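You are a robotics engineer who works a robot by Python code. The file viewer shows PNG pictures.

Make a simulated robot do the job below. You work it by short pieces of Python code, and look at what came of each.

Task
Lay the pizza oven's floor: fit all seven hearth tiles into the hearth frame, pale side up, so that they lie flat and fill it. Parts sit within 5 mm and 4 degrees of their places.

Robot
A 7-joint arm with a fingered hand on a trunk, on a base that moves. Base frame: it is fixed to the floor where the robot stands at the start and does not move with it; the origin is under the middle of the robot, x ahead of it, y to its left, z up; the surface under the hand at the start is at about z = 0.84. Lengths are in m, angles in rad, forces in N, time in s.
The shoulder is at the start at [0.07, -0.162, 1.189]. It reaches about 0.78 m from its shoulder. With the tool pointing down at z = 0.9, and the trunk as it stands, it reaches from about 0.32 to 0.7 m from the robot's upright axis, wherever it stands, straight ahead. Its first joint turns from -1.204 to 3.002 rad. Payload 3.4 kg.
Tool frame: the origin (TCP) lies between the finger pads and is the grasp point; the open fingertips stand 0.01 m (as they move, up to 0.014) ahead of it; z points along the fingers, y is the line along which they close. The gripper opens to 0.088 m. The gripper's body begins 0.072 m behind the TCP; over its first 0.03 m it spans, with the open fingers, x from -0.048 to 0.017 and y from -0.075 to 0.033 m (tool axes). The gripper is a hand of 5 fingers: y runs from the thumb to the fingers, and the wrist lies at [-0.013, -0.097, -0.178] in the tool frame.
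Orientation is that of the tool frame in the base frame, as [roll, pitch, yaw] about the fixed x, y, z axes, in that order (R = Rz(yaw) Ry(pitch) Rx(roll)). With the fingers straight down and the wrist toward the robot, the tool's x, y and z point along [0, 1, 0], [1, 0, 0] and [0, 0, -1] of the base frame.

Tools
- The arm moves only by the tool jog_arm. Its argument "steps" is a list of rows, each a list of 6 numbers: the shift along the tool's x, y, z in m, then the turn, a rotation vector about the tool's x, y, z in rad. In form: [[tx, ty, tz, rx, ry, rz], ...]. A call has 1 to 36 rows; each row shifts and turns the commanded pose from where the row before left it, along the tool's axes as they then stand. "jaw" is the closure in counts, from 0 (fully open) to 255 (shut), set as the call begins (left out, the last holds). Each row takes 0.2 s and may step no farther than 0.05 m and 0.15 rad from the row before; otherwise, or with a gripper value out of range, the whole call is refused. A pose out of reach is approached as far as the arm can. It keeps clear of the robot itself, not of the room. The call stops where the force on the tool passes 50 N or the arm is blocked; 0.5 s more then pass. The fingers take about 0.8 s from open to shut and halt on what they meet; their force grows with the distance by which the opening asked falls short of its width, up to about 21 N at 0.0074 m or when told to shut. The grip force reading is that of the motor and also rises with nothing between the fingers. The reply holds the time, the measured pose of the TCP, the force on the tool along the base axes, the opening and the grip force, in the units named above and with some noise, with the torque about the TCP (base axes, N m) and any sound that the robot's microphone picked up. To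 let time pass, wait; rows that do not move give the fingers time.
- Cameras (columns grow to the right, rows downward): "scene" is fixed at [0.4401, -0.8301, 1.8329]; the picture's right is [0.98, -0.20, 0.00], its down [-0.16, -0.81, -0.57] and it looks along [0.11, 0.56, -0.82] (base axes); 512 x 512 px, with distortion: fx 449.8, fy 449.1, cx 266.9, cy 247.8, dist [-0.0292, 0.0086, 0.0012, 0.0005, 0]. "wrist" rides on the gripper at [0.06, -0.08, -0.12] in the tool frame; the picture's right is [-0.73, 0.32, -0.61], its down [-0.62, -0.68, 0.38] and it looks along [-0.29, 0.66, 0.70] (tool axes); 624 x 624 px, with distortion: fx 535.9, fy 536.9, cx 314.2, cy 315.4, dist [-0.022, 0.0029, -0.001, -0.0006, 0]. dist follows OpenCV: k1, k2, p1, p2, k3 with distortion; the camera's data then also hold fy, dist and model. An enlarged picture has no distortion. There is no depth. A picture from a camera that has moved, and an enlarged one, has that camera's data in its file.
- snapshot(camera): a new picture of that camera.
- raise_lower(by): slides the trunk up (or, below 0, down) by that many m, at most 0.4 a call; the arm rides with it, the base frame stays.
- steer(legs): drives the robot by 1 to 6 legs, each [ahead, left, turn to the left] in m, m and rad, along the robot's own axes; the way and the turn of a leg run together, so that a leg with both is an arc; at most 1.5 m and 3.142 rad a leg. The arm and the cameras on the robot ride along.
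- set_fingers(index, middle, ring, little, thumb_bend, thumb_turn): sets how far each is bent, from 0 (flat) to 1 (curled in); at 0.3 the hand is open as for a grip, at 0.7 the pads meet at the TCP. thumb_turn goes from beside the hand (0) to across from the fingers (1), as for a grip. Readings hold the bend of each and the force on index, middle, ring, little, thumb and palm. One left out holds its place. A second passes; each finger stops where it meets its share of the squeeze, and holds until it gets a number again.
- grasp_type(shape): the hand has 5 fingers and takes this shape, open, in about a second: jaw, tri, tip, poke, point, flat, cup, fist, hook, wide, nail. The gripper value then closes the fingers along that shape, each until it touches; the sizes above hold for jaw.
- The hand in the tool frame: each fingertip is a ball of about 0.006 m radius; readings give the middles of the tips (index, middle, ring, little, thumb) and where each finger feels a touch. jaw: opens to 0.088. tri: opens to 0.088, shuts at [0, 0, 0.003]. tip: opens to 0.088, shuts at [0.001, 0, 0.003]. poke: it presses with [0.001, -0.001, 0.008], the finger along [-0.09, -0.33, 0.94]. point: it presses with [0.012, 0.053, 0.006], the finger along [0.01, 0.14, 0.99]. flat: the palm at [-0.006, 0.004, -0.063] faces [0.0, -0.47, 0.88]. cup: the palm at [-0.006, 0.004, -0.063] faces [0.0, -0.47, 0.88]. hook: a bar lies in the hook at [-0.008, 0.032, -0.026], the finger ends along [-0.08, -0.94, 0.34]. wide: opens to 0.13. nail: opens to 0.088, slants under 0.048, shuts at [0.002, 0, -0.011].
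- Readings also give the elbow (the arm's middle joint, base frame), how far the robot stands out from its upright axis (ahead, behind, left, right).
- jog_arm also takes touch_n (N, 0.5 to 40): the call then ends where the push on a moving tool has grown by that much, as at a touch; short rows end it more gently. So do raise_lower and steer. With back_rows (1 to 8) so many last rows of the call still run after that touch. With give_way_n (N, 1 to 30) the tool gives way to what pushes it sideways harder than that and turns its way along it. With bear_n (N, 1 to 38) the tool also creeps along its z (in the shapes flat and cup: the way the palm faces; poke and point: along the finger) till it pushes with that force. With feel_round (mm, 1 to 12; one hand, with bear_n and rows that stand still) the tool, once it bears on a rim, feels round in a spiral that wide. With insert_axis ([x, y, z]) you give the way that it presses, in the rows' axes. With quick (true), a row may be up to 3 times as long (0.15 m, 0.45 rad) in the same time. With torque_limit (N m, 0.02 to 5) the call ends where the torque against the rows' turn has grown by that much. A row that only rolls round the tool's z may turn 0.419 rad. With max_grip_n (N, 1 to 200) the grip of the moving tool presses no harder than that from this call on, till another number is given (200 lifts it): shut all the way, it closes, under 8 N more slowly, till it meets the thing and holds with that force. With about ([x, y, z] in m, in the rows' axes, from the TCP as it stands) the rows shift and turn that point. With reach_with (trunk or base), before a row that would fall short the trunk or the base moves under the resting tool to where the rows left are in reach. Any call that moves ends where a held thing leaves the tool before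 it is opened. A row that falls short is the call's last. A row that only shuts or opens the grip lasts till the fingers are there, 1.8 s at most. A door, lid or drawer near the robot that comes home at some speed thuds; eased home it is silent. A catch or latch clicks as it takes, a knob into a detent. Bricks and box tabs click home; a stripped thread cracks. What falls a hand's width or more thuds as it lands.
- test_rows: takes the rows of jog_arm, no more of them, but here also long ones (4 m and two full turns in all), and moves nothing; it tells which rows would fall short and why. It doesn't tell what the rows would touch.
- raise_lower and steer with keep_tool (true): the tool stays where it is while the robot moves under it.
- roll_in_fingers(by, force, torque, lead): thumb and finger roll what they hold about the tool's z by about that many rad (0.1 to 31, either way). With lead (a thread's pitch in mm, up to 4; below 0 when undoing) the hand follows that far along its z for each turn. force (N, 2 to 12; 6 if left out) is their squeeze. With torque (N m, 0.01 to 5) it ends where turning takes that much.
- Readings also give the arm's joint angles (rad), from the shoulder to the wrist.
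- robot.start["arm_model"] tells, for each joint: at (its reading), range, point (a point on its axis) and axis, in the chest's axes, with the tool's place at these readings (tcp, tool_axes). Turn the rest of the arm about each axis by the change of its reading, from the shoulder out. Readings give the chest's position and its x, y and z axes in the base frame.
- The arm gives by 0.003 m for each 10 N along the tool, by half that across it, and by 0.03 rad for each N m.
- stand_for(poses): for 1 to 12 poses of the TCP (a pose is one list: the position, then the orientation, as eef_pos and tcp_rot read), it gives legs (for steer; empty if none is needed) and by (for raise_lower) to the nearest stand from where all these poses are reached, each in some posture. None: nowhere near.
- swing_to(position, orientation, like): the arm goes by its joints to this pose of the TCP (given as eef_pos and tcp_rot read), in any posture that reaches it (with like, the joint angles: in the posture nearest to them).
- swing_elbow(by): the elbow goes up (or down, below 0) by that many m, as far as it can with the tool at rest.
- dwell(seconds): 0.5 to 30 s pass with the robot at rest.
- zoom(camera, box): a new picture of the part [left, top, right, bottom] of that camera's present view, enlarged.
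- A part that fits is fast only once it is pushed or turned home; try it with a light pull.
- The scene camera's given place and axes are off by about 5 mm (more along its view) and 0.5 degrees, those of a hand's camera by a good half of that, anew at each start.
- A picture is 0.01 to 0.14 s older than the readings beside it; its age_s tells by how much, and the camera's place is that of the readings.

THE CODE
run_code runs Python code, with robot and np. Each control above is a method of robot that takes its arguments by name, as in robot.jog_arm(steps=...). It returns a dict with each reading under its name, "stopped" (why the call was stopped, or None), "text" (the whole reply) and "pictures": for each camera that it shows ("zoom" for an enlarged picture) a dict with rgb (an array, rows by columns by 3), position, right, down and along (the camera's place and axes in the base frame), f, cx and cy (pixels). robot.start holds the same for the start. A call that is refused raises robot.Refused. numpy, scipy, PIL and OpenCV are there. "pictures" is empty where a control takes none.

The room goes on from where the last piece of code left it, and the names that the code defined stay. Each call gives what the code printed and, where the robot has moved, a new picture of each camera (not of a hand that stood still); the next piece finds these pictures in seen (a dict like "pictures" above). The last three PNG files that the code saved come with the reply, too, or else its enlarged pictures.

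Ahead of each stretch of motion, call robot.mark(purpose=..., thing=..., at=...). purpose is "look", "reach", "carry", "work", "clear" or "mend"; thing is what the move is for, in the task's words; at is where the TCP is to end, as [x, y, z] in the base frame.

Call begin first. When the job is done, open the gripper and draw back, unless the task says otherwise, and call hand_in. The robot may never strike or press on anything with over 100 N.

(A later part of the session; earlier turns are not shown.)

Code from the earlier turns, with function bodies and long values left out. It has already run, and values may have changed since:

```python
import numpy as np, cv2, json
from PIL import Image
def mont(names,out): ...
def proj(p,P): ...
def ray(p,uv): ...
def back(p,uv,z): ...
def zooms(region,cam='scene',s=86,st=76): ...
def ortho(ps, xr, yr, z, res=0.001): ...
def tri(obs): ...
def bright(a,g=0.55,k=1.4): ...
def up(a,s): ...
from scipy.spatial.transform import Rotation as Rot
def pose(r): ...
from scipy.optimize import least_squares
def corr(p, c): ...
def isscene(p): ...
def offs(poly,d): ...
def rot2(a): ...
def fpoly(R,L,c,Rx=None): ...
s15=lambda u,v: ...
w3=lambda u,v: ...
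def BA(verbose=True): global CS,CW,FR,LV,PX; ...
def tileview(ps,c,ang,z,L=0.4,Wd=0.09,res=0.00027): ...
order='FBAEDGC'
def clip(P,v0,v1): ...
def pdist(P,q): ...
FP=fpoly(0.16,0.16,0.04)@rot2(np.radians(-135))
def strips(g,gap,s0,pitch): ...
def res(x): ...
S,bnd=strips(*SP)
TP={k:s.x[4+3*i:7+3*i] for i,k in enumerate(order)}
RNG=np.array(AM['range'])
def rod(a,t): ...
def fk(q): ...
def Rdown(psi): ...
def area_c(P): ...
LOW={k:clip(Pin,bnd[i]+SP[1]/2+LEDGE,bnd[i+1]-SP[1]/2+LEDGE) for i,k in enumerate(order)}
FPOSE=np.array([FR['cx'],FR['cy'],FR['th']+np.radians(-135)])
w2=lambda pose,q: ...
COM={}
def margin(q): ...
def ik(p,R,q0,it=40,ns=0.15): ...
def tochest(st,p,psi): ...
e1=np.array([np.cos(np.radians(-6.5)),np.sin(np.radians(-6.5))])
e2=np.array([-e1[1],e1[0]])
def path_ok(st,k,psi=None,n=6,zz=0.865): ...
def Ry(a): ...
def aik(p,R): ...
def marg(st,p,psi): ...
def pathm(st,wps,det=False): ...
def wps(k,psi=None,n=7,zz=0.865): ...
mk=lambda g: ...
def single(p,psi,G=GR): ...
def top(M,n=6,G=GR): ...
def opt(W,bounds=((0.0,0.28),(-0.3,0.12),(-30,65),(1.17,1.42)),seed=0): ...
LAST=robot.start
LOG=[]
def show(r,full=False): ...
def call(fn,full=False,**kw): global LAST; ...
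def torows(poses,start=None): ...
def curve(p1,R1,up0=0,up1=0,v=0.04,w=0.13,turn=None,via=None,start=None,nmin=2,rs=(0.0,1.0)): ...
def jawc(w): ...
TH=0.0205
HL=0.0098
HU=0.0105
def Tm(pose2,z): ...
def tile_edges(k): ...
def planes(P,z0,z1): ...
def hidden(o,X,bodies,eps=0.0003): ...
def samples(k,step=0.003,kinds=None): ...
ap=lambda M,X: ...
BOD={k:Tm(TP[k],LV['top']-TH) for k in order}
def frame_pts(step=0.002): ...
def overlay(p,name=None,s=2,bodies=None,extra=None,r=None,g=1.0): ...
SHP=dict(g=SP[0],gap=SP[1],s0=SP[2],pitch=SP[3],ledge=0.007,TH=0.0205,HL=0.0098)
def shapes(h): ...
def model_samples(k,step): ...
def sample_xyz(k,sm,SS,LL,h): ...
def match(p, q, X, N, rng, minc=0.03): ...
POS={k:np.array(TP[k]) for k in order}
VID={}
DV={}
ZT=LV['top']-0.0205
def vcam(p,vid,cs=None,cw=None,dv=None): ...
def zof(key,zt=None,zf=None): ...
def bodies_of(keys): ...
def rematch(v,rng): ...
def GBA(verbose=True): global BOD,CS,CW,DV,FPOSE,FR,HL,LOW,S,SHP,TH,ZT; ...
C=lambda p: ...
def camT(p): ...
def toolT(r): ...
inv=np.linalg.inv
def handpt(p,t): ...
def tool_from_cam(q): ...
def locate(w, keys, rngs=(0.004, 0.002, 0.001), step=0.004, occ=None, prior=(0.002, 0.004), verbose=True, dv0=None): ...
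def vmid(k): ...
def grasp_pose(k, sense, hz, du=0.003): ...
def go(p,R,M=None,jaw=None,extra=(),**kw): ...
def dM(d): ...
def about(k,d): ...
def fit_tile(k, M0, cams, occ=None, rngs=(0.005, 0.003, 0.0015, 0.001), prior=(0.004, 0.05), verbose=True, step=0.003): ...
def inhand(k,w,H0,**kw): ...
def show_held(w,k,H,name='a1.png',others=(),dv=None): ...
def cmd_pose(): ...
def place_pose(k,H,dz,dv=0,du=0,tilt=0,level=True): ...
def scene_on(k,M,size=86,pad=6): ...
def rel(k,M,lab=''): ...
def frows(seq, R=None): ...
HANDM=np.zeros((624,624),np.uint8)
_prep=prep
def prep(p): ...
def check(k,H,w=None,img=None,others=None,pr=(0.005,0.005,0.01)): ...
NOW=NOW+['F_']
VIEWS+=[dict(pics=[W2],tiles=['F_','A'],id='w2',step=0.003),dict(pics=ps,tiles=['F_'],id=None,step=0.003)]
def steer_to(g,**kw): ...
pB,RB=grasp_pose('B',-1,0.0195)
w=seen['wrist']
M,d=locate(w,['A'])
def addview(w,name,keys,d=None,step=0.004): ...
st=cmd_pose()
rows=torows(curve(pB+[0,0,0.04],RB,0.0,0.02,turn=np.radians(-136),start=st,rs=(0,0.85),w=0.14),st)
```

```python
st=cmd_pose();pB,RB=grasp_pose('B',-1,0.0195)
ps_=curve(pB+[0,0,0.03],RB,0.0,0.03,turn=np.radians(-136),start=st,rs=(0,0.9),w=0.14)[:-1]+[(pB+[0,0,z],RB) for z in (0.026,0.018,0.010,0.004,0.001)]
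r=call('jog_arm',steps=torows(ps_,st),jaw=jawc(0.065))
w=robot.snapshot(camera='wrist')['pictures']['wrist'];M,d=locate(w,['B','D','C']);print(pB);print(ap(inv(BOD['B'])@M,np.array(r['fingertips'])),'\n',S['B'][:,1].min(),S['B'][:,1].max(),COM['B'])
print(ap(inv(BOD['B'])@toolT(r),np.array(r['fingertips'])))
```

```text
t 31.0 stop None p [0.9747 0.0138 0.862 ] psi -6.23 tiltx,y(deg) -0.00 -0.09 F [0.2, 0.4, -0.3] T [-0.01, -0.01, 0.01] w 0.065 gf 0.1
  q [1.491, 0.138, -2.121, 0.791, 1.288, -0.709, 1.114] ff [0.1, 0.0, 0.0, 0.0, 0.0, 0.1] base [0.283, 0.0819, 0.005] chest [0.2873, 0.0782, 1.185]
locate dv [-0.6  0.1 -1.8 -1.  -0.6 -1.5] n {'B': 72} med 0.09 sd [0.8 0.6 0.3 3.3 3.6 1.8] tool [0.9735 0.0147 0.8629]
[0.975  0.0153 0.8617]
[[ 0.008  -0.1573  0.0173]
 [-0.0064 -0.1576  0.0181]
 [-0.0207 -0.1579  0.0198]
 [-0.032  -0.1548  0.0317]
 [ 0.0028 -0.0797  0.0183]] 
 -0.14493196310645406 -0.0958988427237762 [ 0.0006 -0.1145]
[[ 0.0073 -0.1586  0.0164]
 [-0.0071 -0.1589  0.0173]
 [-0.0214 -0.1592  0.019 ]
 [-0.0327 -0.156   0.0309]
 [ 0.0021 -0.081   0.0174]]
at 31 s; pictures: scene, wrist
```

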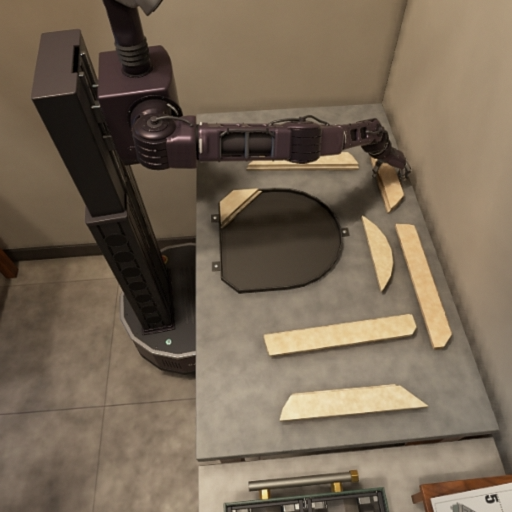

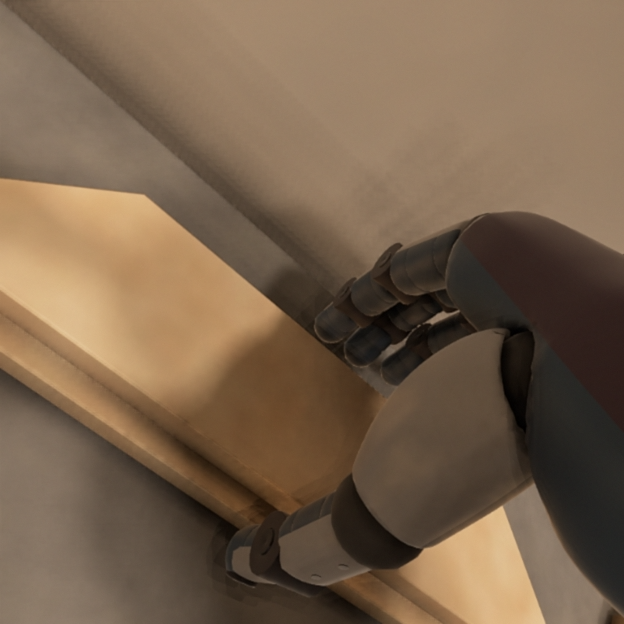

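```python
addview(w,'w4',['B'],d)
r=call('jog_arm',steps=[[0,0.001,0.0012,0,0,0]]+[[0]*6]*4,jaw=jawc(0.034));print(r['fingertips'],r['touch'])
H=inv(toolT(r))@BOD['B']
if r['finger forces'][4]>10 and r['grip_width']>0.038:
    robot.mark(purpose='carry',thing='second hearth tile',at=[0.546,-0.04,0.872])
    r=call('jog_arm',steps=[[0,-y,-z,0,0,0] for y,z in ((0,0.002),(0,0.005),(0,0.009),(0.001,0.012),(0.002,0.011),(0.001,0.005))]);print(r['fingertips'],r['touch'])
    NOW=[k for k in NOW if k!='B']
    w=robot.snapshot(camera='wrist')['pictures']['wrist'];H=inhand('B',w,H);show_held(w,'B',H,others=NOW)
```

```text
t 32.5 stop None p [0.9753 0.0154 0.8618] psi -6.12 tiltx,y(deg) -0.06 -0.03 F [0.0, -0.5, -0.1] T [0.0, -0.03, 0.03] w 0.04 gf 18.0
  q [1.487, 0.134, -2.119, 0.78, 1.293, -0.705, 1.101] ff [10.6, 6.5, 2.5, 0.0, 19.7, 0.0] base [0.283, 0.0819, 0.005] chest [0.2873, 0.0782, 1.185]
[[0.0053, 0.0266, 0.0029], [-0.0086, 0.0273, 0.0026], [-0.0233, 0.0282, -0.0002], [-0.0359, 0.0228, -0.0096], [0.0002, -0.0289, 0.0032]] [[0.0052, 0.024, 0.0034], [-0.0089, 0.0242, 0.0028], [-0.023, 0.0231, -0.0001], None, [0.0005, -0.026, 0.0034]]
t 34.3 stop None p [0.971  0.0164 0.9048] psi -6.29 tiltx,y(deg) 0.23 -0.15 F [-0.5, 0.3, -4.4] T [0.02, -0.01, 0.01] w 0.0399 gf 16.7
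  q [1.592, 0.194, -2.094, 0.935, 1.274, -0.789, 1.15] ff [9.5, 4.8, 2.5, 0.0, 16.7, 0.0] base [0.283, 0.0819, 0.005] chest [0.2883, 0.079, 1.1846]
[[0.0053, 0.0266, 0.0029], [-0.0086, 0.0273, 0.0026], [-0.0223, 0.0274, -0.0004], [-0.0359, 0.0228, -0.0096], [0.0002, -0.0301, 0.0021]] [[0.0054, 0.0237, 0.003], [-0.0088, 0.023, 0.0026], [-0.023, 0.0233, -0.0004], None, [-0.0003, -0.0262, 0.0027]]
fit B n [74] med 0.38 d [-3.1  7.5  6.5] [ 5.79 -4.21  0.01] sd [ 0.7  0.3  0.6 14.5  7.5  6.4]
 top centre in tool [-6.2 -7.9 -7.1] u axis [ 0.9972  0.0036 -0.0743] normal [-0.0742  0.1002 -0.9922]
at 34 s; pictures: scene, wrist, a1.png
```

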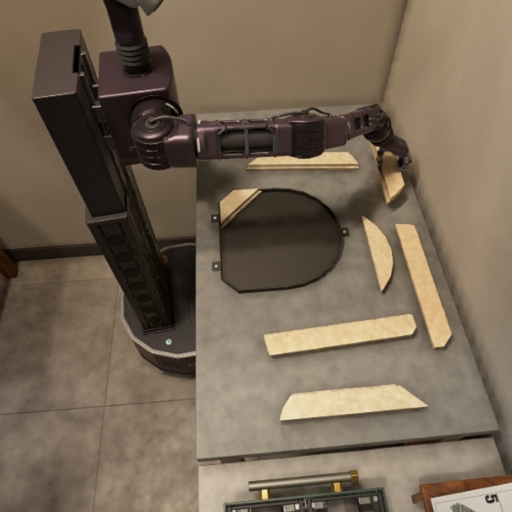

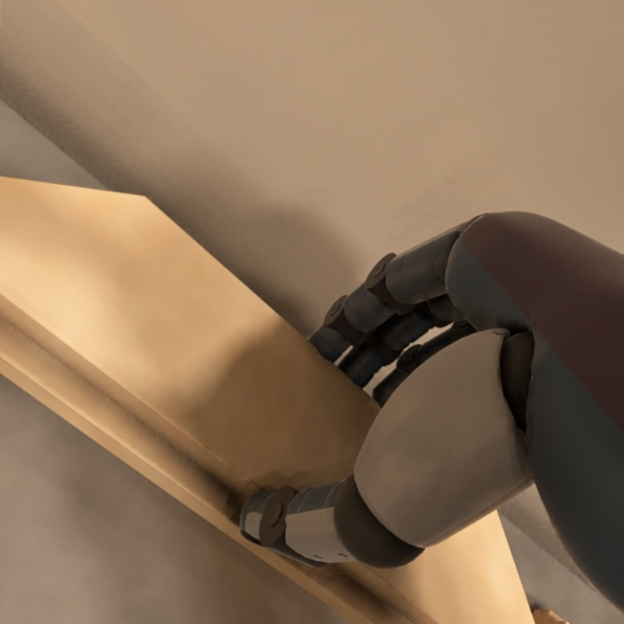

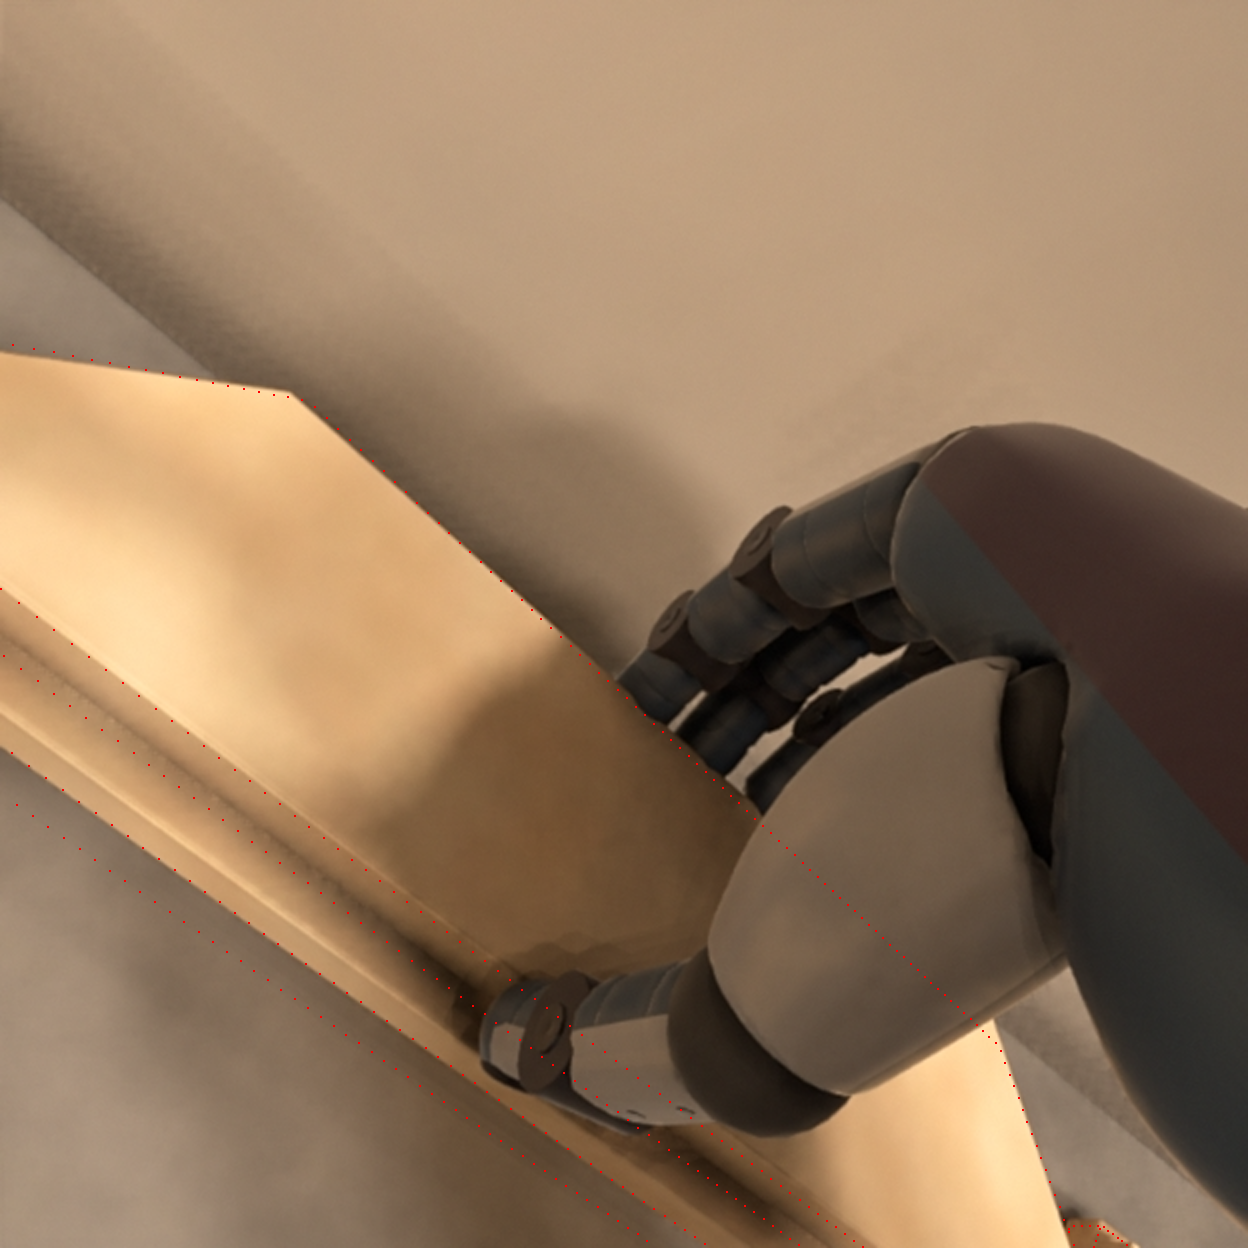

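```python
def held_samples(k,step=0.003):
    sm=model_samples(k,step);X,N=sample_xyz(k,sm,S,LOW,SHP);m=sm[:,0]==1
    Xb=X[m].copy();Xb[:,2]=0.0002;Xs=[X,Xb];Ns=[N,N[m]]
    if k!='F':
        m=(sm[:,0]==0)&(N[:,1]<-0.999);Xo=X[m].copy();Xo[:,2]=HU;Xs.append(Xo);Ns.append(N[m])
    return np.vstack(Xs),np.vstack(Ns)
def fit_tile(k,M0,cams,occ=None,rngs=(0.003,0.002,0.0012,0.001),prior=(0.002,0.03),verbose=True,step=0.003):
    d=np.zeros(6);pr=np.r_[np.broadcast_to(prior[0],3),np.broadcast_to(prior[1],3)];X0,N0=held_samples(k,step)
    for rng in rngs:
        M=M0@about(k,d);ms=[];X=ap(M,X0);N=N0@M[:3,:3].T
        for p,q in cams:
            vis=~hidden(q['position'],X,dict(occ or {},**{k:M}));vis&=(X0[:,2]>TH-1e-4)|(np.abs(X0[:,2]-HL)<1e-5)|(((q['position']-X)*N).sum(1)>0.25*np.linalg.norm(q['position']-X,axis=1))
            ok,uv,n,sc=match(p,q,X[vis],N[vis],rng,minc=0.015)
            if ok.sum(): ms.append((q,X0[vis][ok],uv[ok],n[ok],sc[ok]))
        def res(d):
            M=M0@about(k,d);return np.concatenate([d/pr]+[((proj(q,ap(M,Xl))-uv)*n).sum(1)/sc/np.maximum(0.0005,0.8/sc) for q,Xl,uv,n,sc in ms])
        s=least_squares(res,d,x_scale=1e-3,loss=lambda z:np.array([np.where(np.arange(len(z))<6,z,np.log1p(z)),np.where(np.arange(len(z))<6,1,1/(1+z)),np.where(np.arange(len(z))<6,0,-1/(1+z)**2)]),f_scale=0.8);d=s.x
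    if verbose: print('fit',k,'n',[len(m[1]) for m in ms],'med',round(float(np.median(np.abs(s.fun[6:]))),2),'d',np.round(d[:3]*1000,1),np.round(np.degrees(d[3:]),2))
    return M0@about(k,d)
H0=inv(toolT(LOG[-2][2]))@BOD['B'];H0=H0@about('B',np.array([0,0.001,-0.001,0,0,0]))
H=inhand('B',w,H0);show_held(w,'B',H,others=NOW)
```

```text
fit B n [109] med 0.05 d [ 1.1  0.6 -0. ] [-0.68 -0.46 -1.48]
 top centre in tool [-2.  -1.9  0.4] u axis [ 0.9996  0.0259 -0.0092] normal [-0.0088 -0.0125 -0.9999]
at 34 s; pictures: a1.png
```

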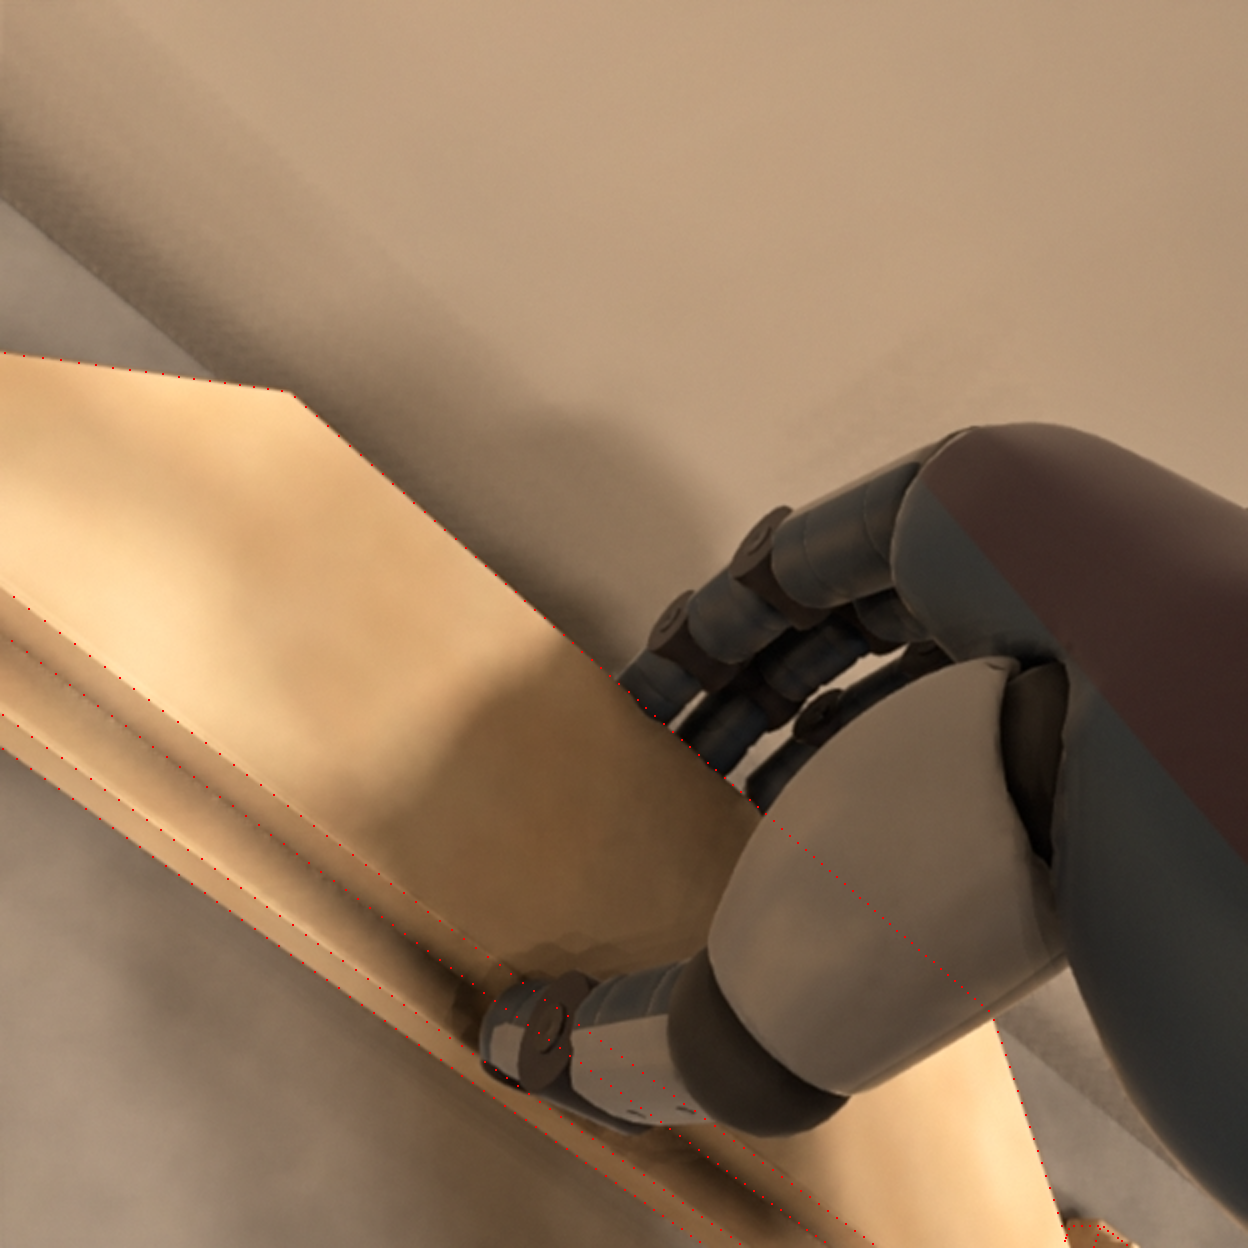

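```python
def sweep(k,H,poses):
    V=np.vstack([np.c_[LOW[k],np.zeros(len(LOW[k]))],np.c_[S[k],np.full(len(S[k]),HU)]]);out=[]
    for p,R in poses:
        X=ap(H,V)@R.T+p;out.append((1.036-(X[:,:2]@e1).max(),X[:,2].min()-ZT,0.47-(X[:,:2]@e2).max()))
    o=np.array(out)*1000;print('wall',np.round(o[:,0]).astype(int),'\nheight',np.round(o[:,1]).astype(int),'north',round(o[:,2].min()))
p,R=place_pose('B',H,0.024,0.0025,tilt=np.radians(10));p2,R2=place_pose('B',H,-0.001,0.0025,tilt=np.radians(10))
st=cmd_pose();ps_=curve(p,R,0.01,0.03,v=0.035,w=0.12,turn=np.radians(135),start=st,rs=(0.15,0.97));sweep('B',H,ps_)
rows=torows(ps_,st);print(len(rows),robot.test_rows(steps=rows+torows([(p2,R2)],(p,R)))['text'])
stn=(*LAST['chest position'][:2],0,LAST['chest position'][2])
for z in (1.185,1.25,1.3):
    Q,E=aik(p2-[stn[0],stn[1],z],R2);m=np.minimum(Q-RNG[:,0],RNG[:,1]-Q).min(1);print(z,m.max(),Q[m.argmax()])
```

```text
wall [ 57  80 108 124 137 148 159 171 182 191 197 202 208 216 224 234 246 259 273 290 308 328 350 368 376] 
height [44 46 48 49 49 50 50 50 50 50 50 50 49 49 49 48 47 46 46 44 43 41 38 34 28] north 212
25 every row is in reach
fingertips at the last pose, as now bent (base frame): [[0.522, -0.028, 0.871], [0.533, -0.019, 0.871], [0.543, -0.01, 0.874], [0.557, -0.006, 0.884], [0.562, -0.068, 0.863]]
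1.185 0.3389971214758467 [ 1.4972  1.0612 -2.1105  2.1743  2.1075 -0.8806 -1.6015]
1.25 0.49606719428376156 [ 1.235   1.0024 -2.0062  2.0172  2.0233 -0.8489 -1.6869]
1.3 0.5816854184542656 [ 1.0674  0.9386 -1.9404  1.8652  2.0019 -0.832  -1.7812]
at 34 s; pictures: scene, wrist
```

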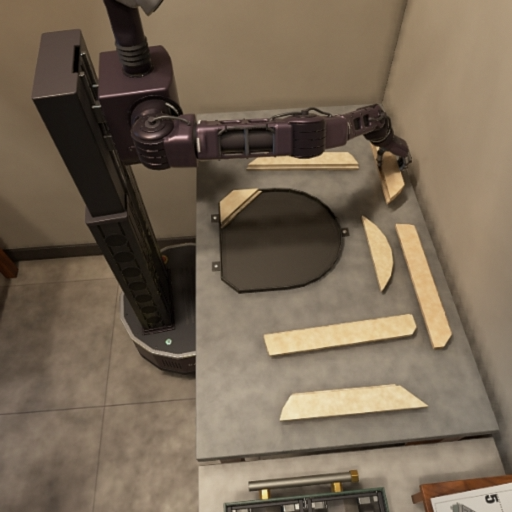

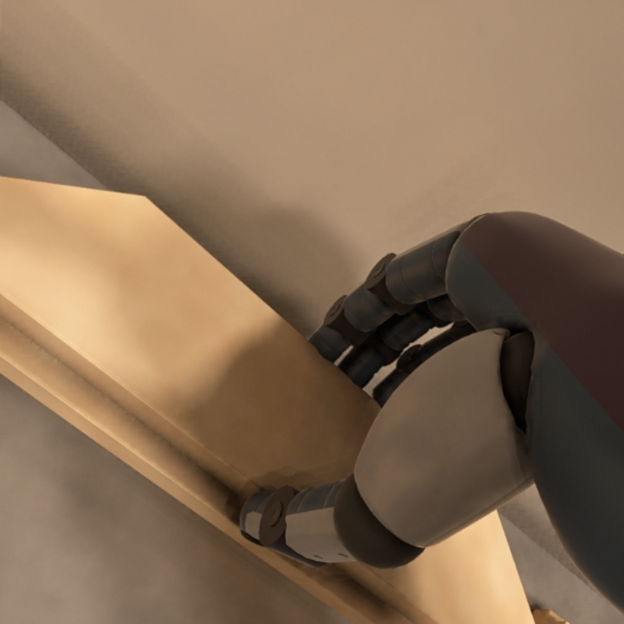

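```python
robot.mark(purpose='carry',thing='second hearth tile',at=[float(x) for x in p2])
r=call('jog_arm',steps=rows+[[0]*6]);print(r['touch'],r['elbow'],p)
def rel(k,M,lab=''):
    Rm=inv(Tm(FPOSE,FR['zf']))@M;c=np.r_[COM[k][0],LOW[k][:,1].max(),0];d=ap(Rm,c)-c;rv=np.degrees(Rot.from_matrix(Rm[:3,:3]).as_rotvec())
    a=Rm[:3,0];print(lab,k,'pivot du,dv,dz mm',np.round(d*1000,1),'tilt %.2f roll(+u end up) %.2f yaw %.2f'%(-rv[0],np.degrees(a[2]),np.degrees(np.arctan2(a[1],a[0]))));return Rm
H,Ms,w,ps=check('B',H)
def scene_show(ps,k,Ms,name='a2.png'):
    Image.fromarray(np.hstack([overlay(p_,None,bodies=dict(bodies_of(NOW),**{k:Ms}),g=0.7,s=2 if len(ps)<2 else 1.5) for p_ in ps[:2]]) if len(ps)<3 else np.vstack([np.hstack([overlay(p_,None,bodies=dict(bodies_of(NOW),**{k:Ms}),g=0.7,s=1.5) for p_ in (ps[j],ps[j+2])]) for j in (0,1)])).save(name)
scene_show(ps,'B',Ms);show_held(w,'B',H,others=NOW)
```

```text
t 39.8 stop None p [ 0.5404 -0.0456  0.8979] psi 130.44 tiltx,y(deg) -0.80 8.99 F [0.1, -0.6, -4.6] T [0.04, 0.04, 0.0] w 0.0395 gf 15.8
  q [1.546, 1.098, -2.058, 2.238, 2.112, -0.937, -1.525] ff [8.4, 5.0, 1.2, 0.0, 14.5, 0.0] base [0.283, 0.0819, 0.005] chest [0.2856, 0.0788, 1.1827]
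[[0.0054, 0.024, 0.004], [-0.0095, 0.0226, 0.0024], [-0.0228, 0.0229, 0.0048], None, [0.0, -0.0258, 0.0026]] [0.5192, -0.3435, 1.1651] [ 0.5434 -0.0448  0.8965]
fit B n [74] med 0.25 d [-1.   1.5  2.6] [-0.01 -2.45 -2.03]
 top centre in tool [-3.  -3.4 -2.1] u axis [ 0.9968  0.0608 -0.0523] normal [-0.0515 -0.0146 -0.9986]
reading B pivot du,dv,dz mm [ 3.7  3.2 27.9] tilt 9.76 roll(+u end up) 2.71 yaw -1.41
camera  B pivot du,dv,dz mm [ 3.9  3.1 27. ] tilt 9.62 roll(+u end up) 2.76 yaw -1.30
fit B n [4] med 0.11 d [-0.   0.8 -0. ] [0.   0.   0.05]
scene   B pivot du,dv,dz mm [ 3.7  4.  27.7] tilt 9.75 roll(+u end up) 2.69 yaw -1.37
at 40 s; pictures: scene, wrist, a2.png, a1.png
```

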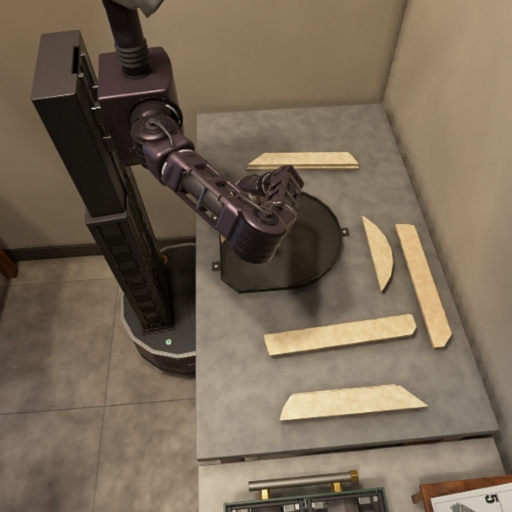

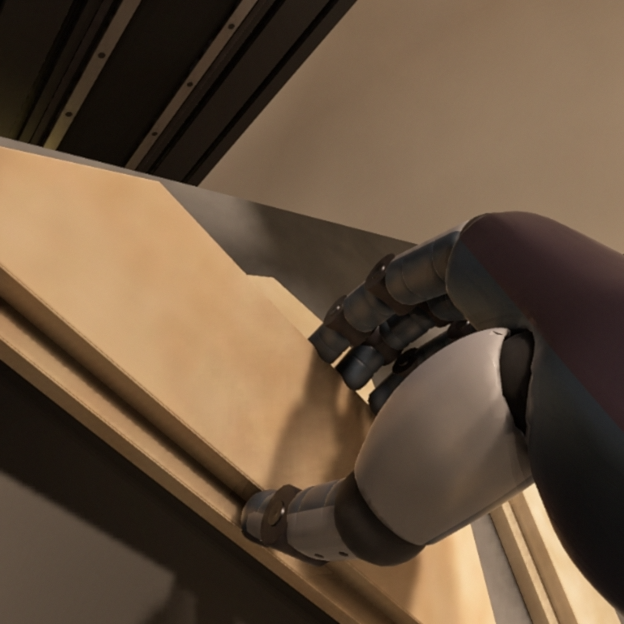

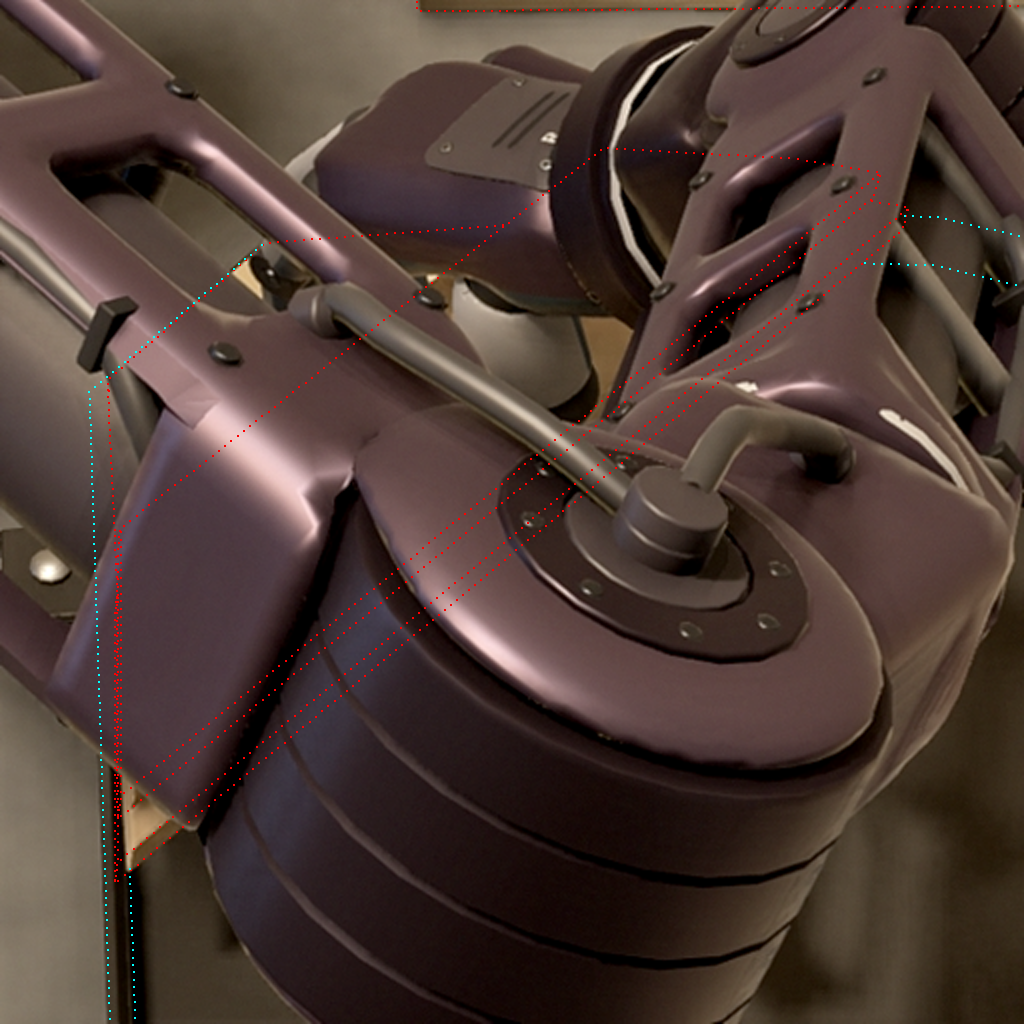

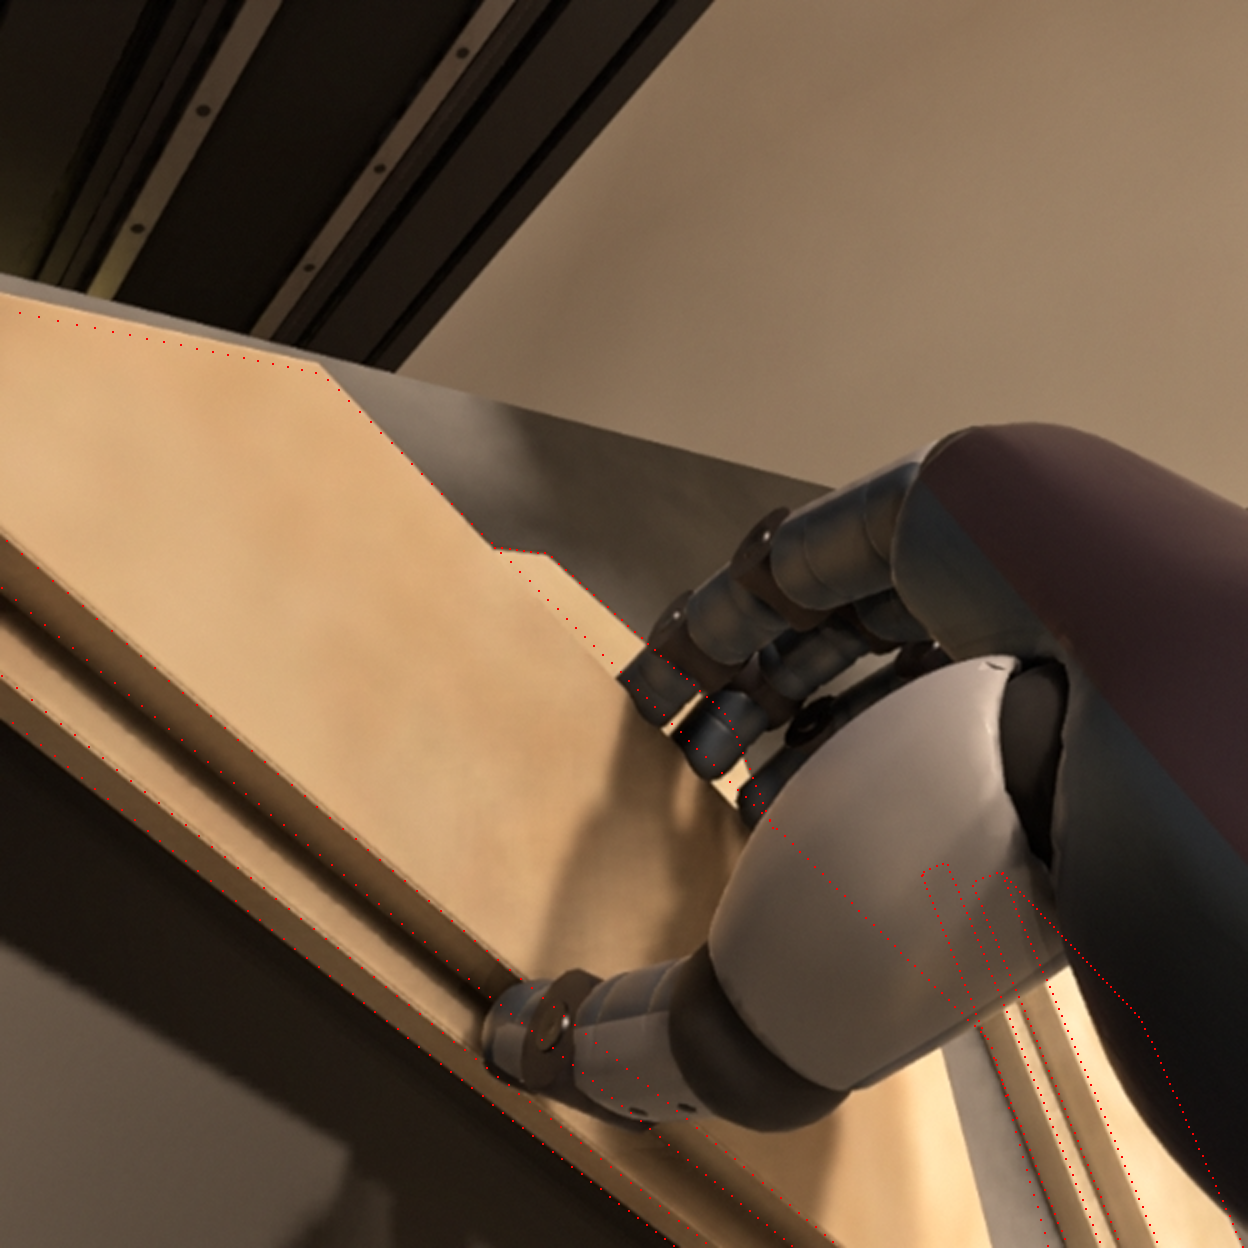

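```python
def inhand2(k,w,H0,rolls=(0,-0.05,-0.1,0.05,-0.15),yaws=(0,),verbose=True):
    q=corr(w,CW);Mt=tool_from_cam(q);X0,N0=held_samples(k);best=None
    for a in rolls:
      for y in yaws:
        sg=np.sign(H0[0,0]);M=fit_tile(k,Mt@H0@about(k,np.array([0,0,0,0,a*sg,y])),[(w,q)],verbose=False,rngs=(0.004,0.003,0.002,0.001))
        X=ap(M,X0);N=N0@M[:3,:3].T;vis=~hidden(q['position'],X,{k:M});ok,uv,n,sc=match(w,q,X[vis],N[vis],0.001,minc=0.015)
        e=np.abs(((proj(q,X[vis])-uv)*n).sum(1)/sc)[ok];score=np.exp(-(e/0.0003)**2).sum()
        if best is None or score>best[0]: best=(score,inv(Mt)@M)
    H=best[1];c=ap(H,np.r_[COM[k][0],vmid(k),TH])
    if verbose: print('score',round(best[0]),' top centre in tool',np.round(c*1000,1),'u axis',H[:3,0],'normal',H[:3,2])
    return H
Hb=inhand2('B',w,H,rolls=(0,-0.04,-0.08,-0.12));show_held(w,'B',Hb,others=NOW);rel('B',toolT(LAST)@Hb);print(LAST['fingertips'])
X=ap(inv(Tm(FPOSE,FR['zf']))@toolT(LAST)@Hb,np.c_[LOW['B'],np.zeros(len(LOW['B']))]);print(X)
```

```text
score 84  top centre in tool [ 0.2 -1.8  1.2] u axis [ 0.9905  0.0217 -0.136 ] normal [-0.136  -0.0005 -0.9907]
 B pivot du,dv,dz mm [ 7.4  1.7 25.4] tilt 8.86 roll(+u end up) 7.10 yaw 1.55
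[[0.0043, 0.0269, 0.0034], [-0.0088, 0.0271, 0.0042], [-0.0235, 0.0237, -0.0009], [-0.0359, 0.0228, -0.0096], [-0.0003, -0.0301, 0.0027]]
[[-0.1041 -0.1138  0.0151]
 [-0.1225 -0.0906  0.0091]
 [ 0.1429 -0.0834  0.0422]
 [ 0.0946 -0.1332  0.0437]
 [-0.0791 -0.1379  0.0221]]
at 40 s; pictures: a1.png
```

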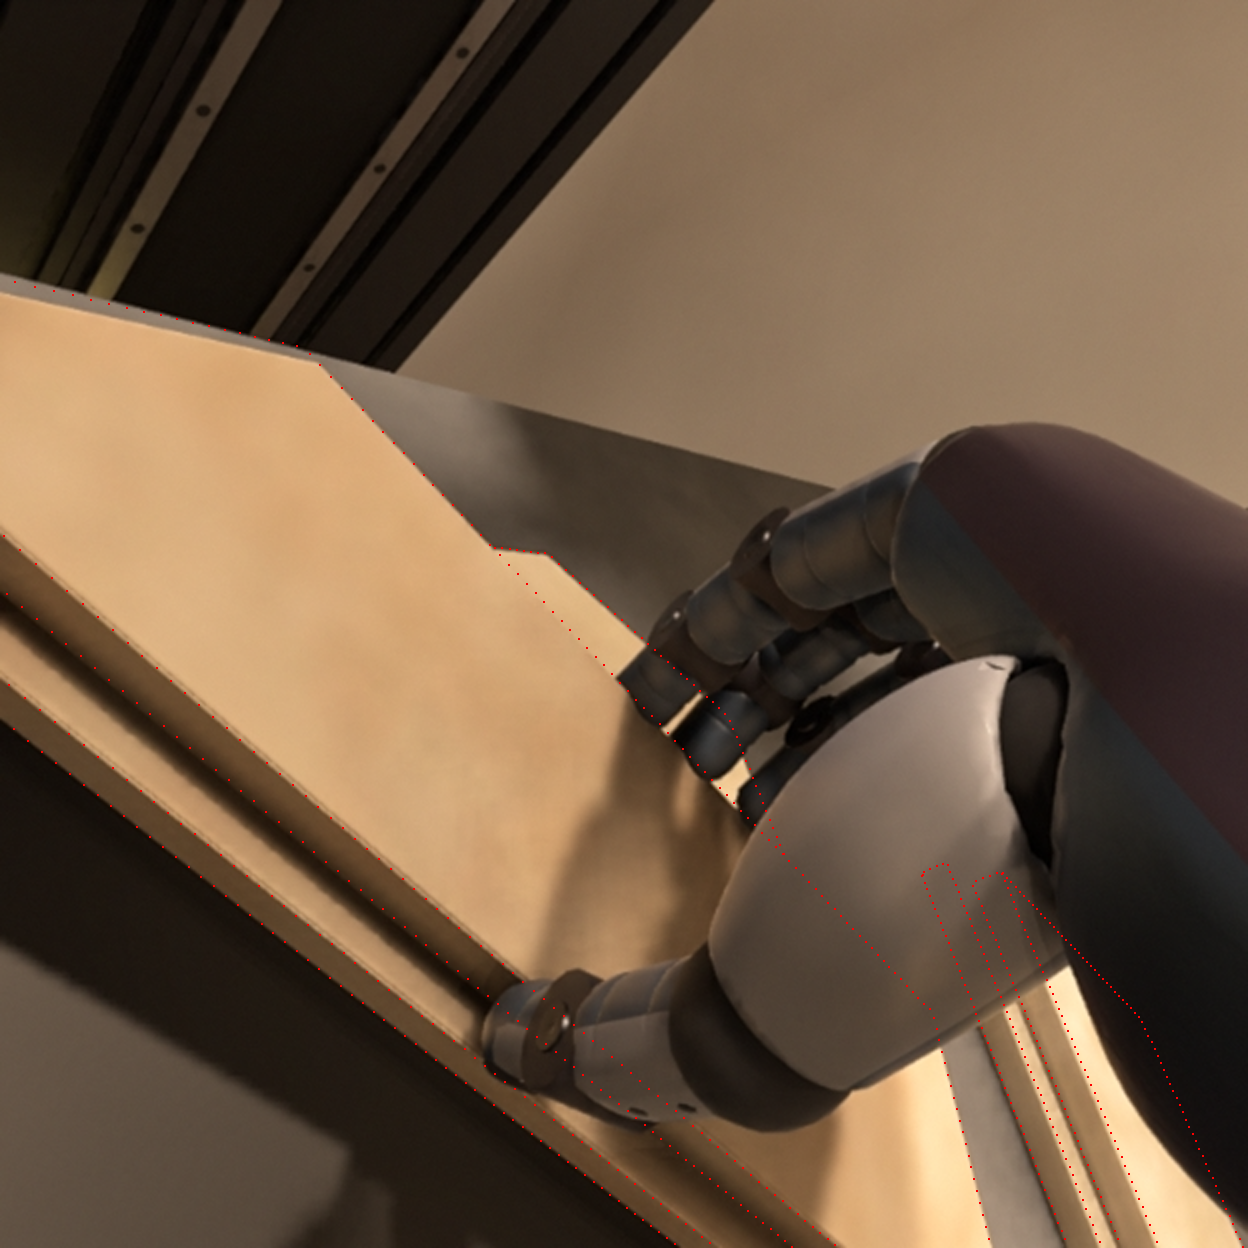

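```python
def prep(p):
    new='L3' not in p;_prep(p)
    if (new or 'fix' not in p) and 'dist' in p and p['rgb'].shape[0]==624:
        b=cv2.GaussianBlur(p['rgb'].astype(np.float32),(0,0),1.0);p['Tc']&=(HANDM==0)&(b[...,0]-b[...,2]>50);p['fix']=1
    return p
Hb=inhand2('B',w,Hb,rolls=(0,0.02,0.04,-0.02));show_held(w,'B',Hb,others=NOW);rel('B',toolT(LAST)@Hb)
X=ap(inv(Tm(FPOSE,FR['zf']))@toolT(LAST)@Hb,np.c_[LOW['B'],np.zeros(len(LOW['B']))]);print(X)
overlay(ps[0],'a2.png',bodies=dict(bodies_of(NOW),B=toolT(LAST)@Hb),g=0.7)
```

```text
score 90  top centre in tool [-2.2 -1.5  2.2] u axis [ 0.9896  0.0184 -0.1426] normal [-0.1426 -0.0017 -0.9898]
 B pivot du,dv,dz mm [ 5.   1.1 24.4] tilt 8.94 roll(+u end up) 7.44 yaw 1.80
[[-0.1063 -0.1148  0.0135]
 [-0.1248 -0.0917  0.0073]
 [ 0.1404 -0.0834  0.0421]
 [ 0.0923 -0.1333  0.0434]
 [-0.0812 -0.1388  0.0207]]
at 40 s; pictures: a1.png, a2.png
```

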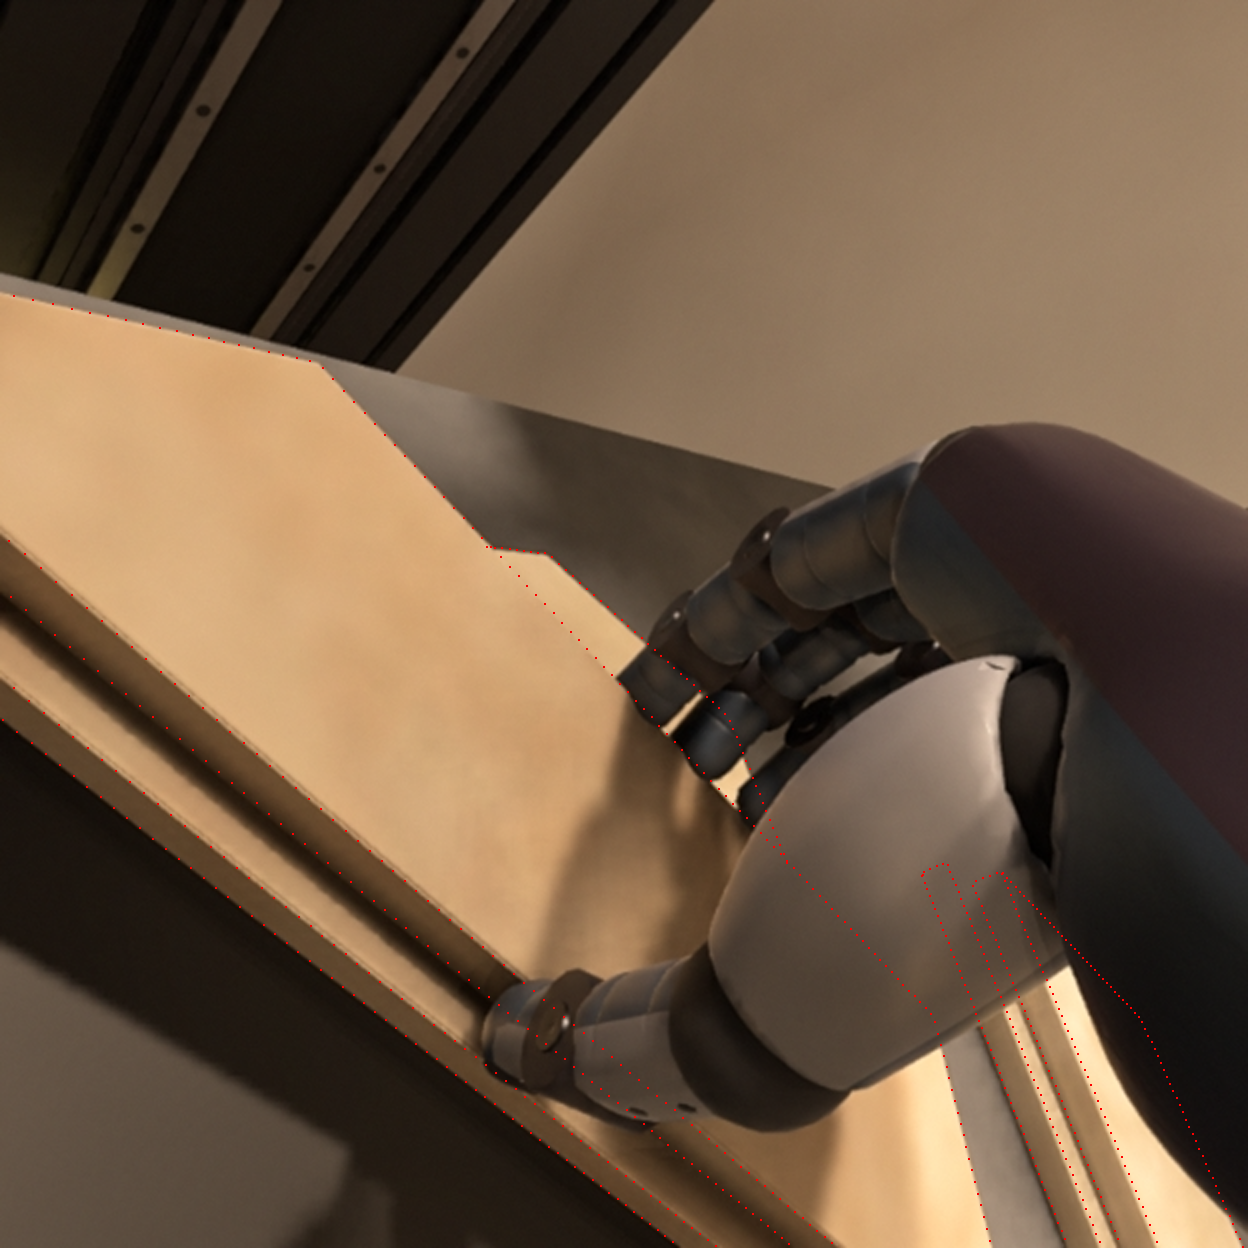

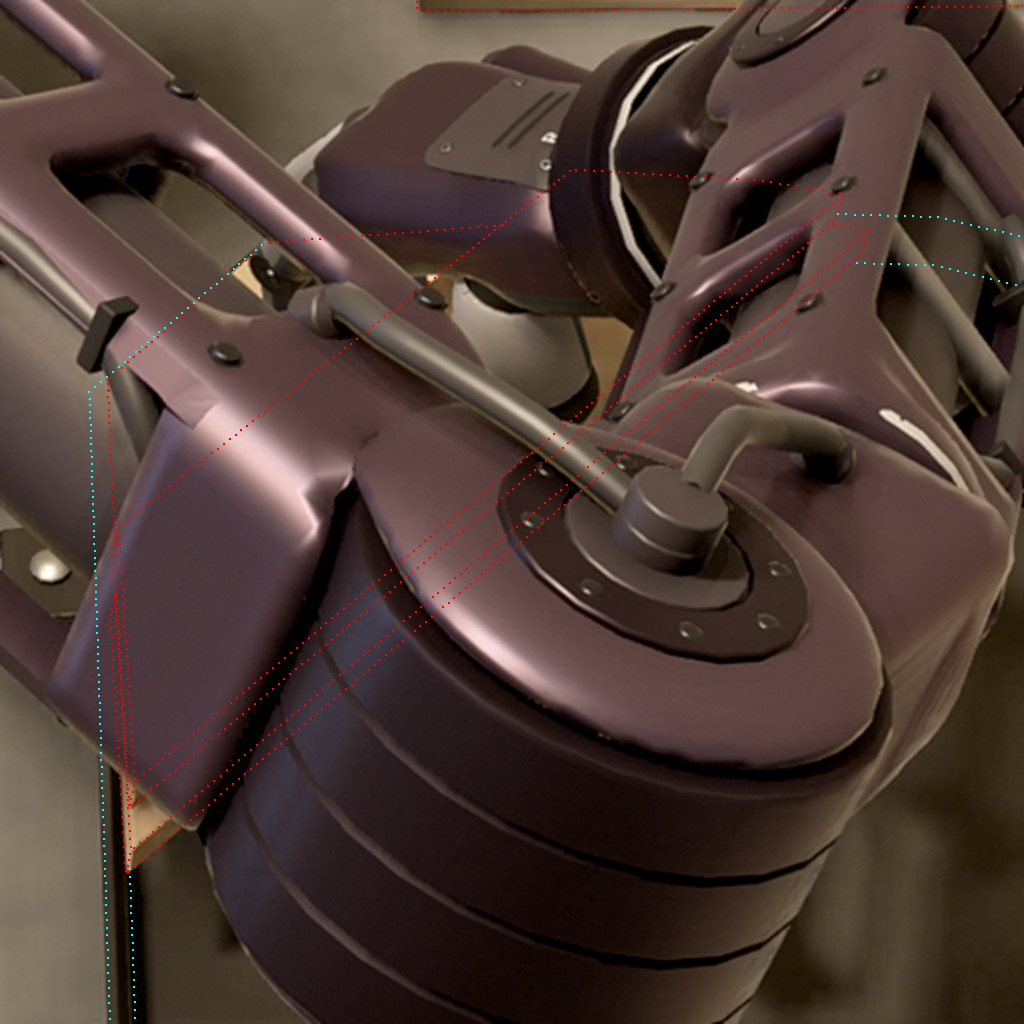

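```python
H=Hb
def frame_clear(k,M):
    # least clearance (mm) of the tile's corners under the rim's top, and lowest corner height
    Rm=inv(Tm(FPOSE,FR['zf']))@M;n,dd=planes(FP,0,1);X=ap(Rm,samples(k,0.002)[0]);low=X[X[:,2]<0.0124]
    return (round(1000*float((dd[:-2]-low@n[:-2].T).min()),1) if len(low) else None),round(1000*X[:,2].min(),1)
def mkM(p,R):
    M=np.eye(4);M[:3,:3]=R;M[:3,3]=p;return M
def lerp(M0,M1,s_xy,s_z,s_r):
    p=M0[:3,3]+(M1[:3,3]-M0[:3,3])*[s_xy,s_xy,s_z];R=M0[:3,:3]@Rot.from_rotvec(s_r*Rot.from_matrix(M0[:3,:3].T@M1[:3,:3]).as_rotvec()).as_matrix();return p,R
M0=toolT(LAST);M1=mkM(*place_pose('B',H,0.0,0.0038,tilt=np.radians(9.5)))
# aim from the commanded pose, since the arm's 3 mm lag goes when it moves on
st=cmd_pose();print(st[0],M0[:3,3],M1[:3,3])
pl=[lerp(M0,M1,a,b,c) for a,b,c in((0.15,0.08,0.15),(0.45,0.25,0.4),(0.75,0.42,0.68),(0.95,0.58,0.9),(1,0.72,1),(1,0.83,1),(1,0.91,1),(1,0.97,1),(1,1.02,1),(1,1.07,1),(1,1.12,1))]
print([frame_clear('B',mkM(*x)@H) for x in pl])
lag=(st[0]-M0[:3,3])*[0.3,0.3,0]
rows=torows([(p_+lag,R_) for p_,R_ in pl],st);print(np.round(rows,4));print(robot.test_rows(steps=rows)['text'])
```

```text
[ 0.5428 -0.0457  0.8946] [ 0.5404 -0.0456  0.8979] [ 0.5441 -0.0464  0.8736]
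[(3.5, np.float64(8.0)), (3.2, np.float64(8.1)), (3.0, np.float64(8.7)), (3.0, np.float64(8.5)), (3.0, np.float64(6.8)), (3.0, np.float64(4.1)), (3.0, np.float64(2.2)), (3.0, np.float64(0.7)), (3.0, np.float64(-0.5)), (3.0, np.float64(-1.7)), (3.0, np.float64(-2.9))]
[[ 0.0009  0.0009 -0.0013 -0.0008 -0.0201  0.0017]
 [-0.0006 -0.0015  0.004  -0.0014 -0.0334  0.0028]
 [-0.0004 -0.0015  0.004  -0.0016 -0.0374  0.0031]
 [-0.0001 -0.0012  0.0038 -0.0012 -0.0294  0.0025]
 [ 0.0003 -0.0007  0.0033 -0.0006 -0.0134  0.0011]
 [ 0.0004 -0.0004  0.0026  0.      0.      0.    ]
 [ 0.0003 -0.0003  0.0019  0.      0.      0.    ]
 [ 0.0002 -0.0002  0.0014  0.      0.      0.    ]
 [ 0.0002 -0.0002  0.0012  0.      0.      0.    ]
 [ 0.0002 -0.0002  0.0012  0.      0.      0.    ]
 [ 0.0002 -0.0002  0.0012  0.      0.      0.    ]]
every row is in reach
fingertips at the last pose, as now bent (base frame): [[0.524, -0.028, 0.871], [0.535, -0.019, 0.873], [0.548, -0.014, 0.878], [0.558, -0.009, 0.89], [0.564, -0.068, 0.863]]
at 40 s; pictures: scene, wrist
```

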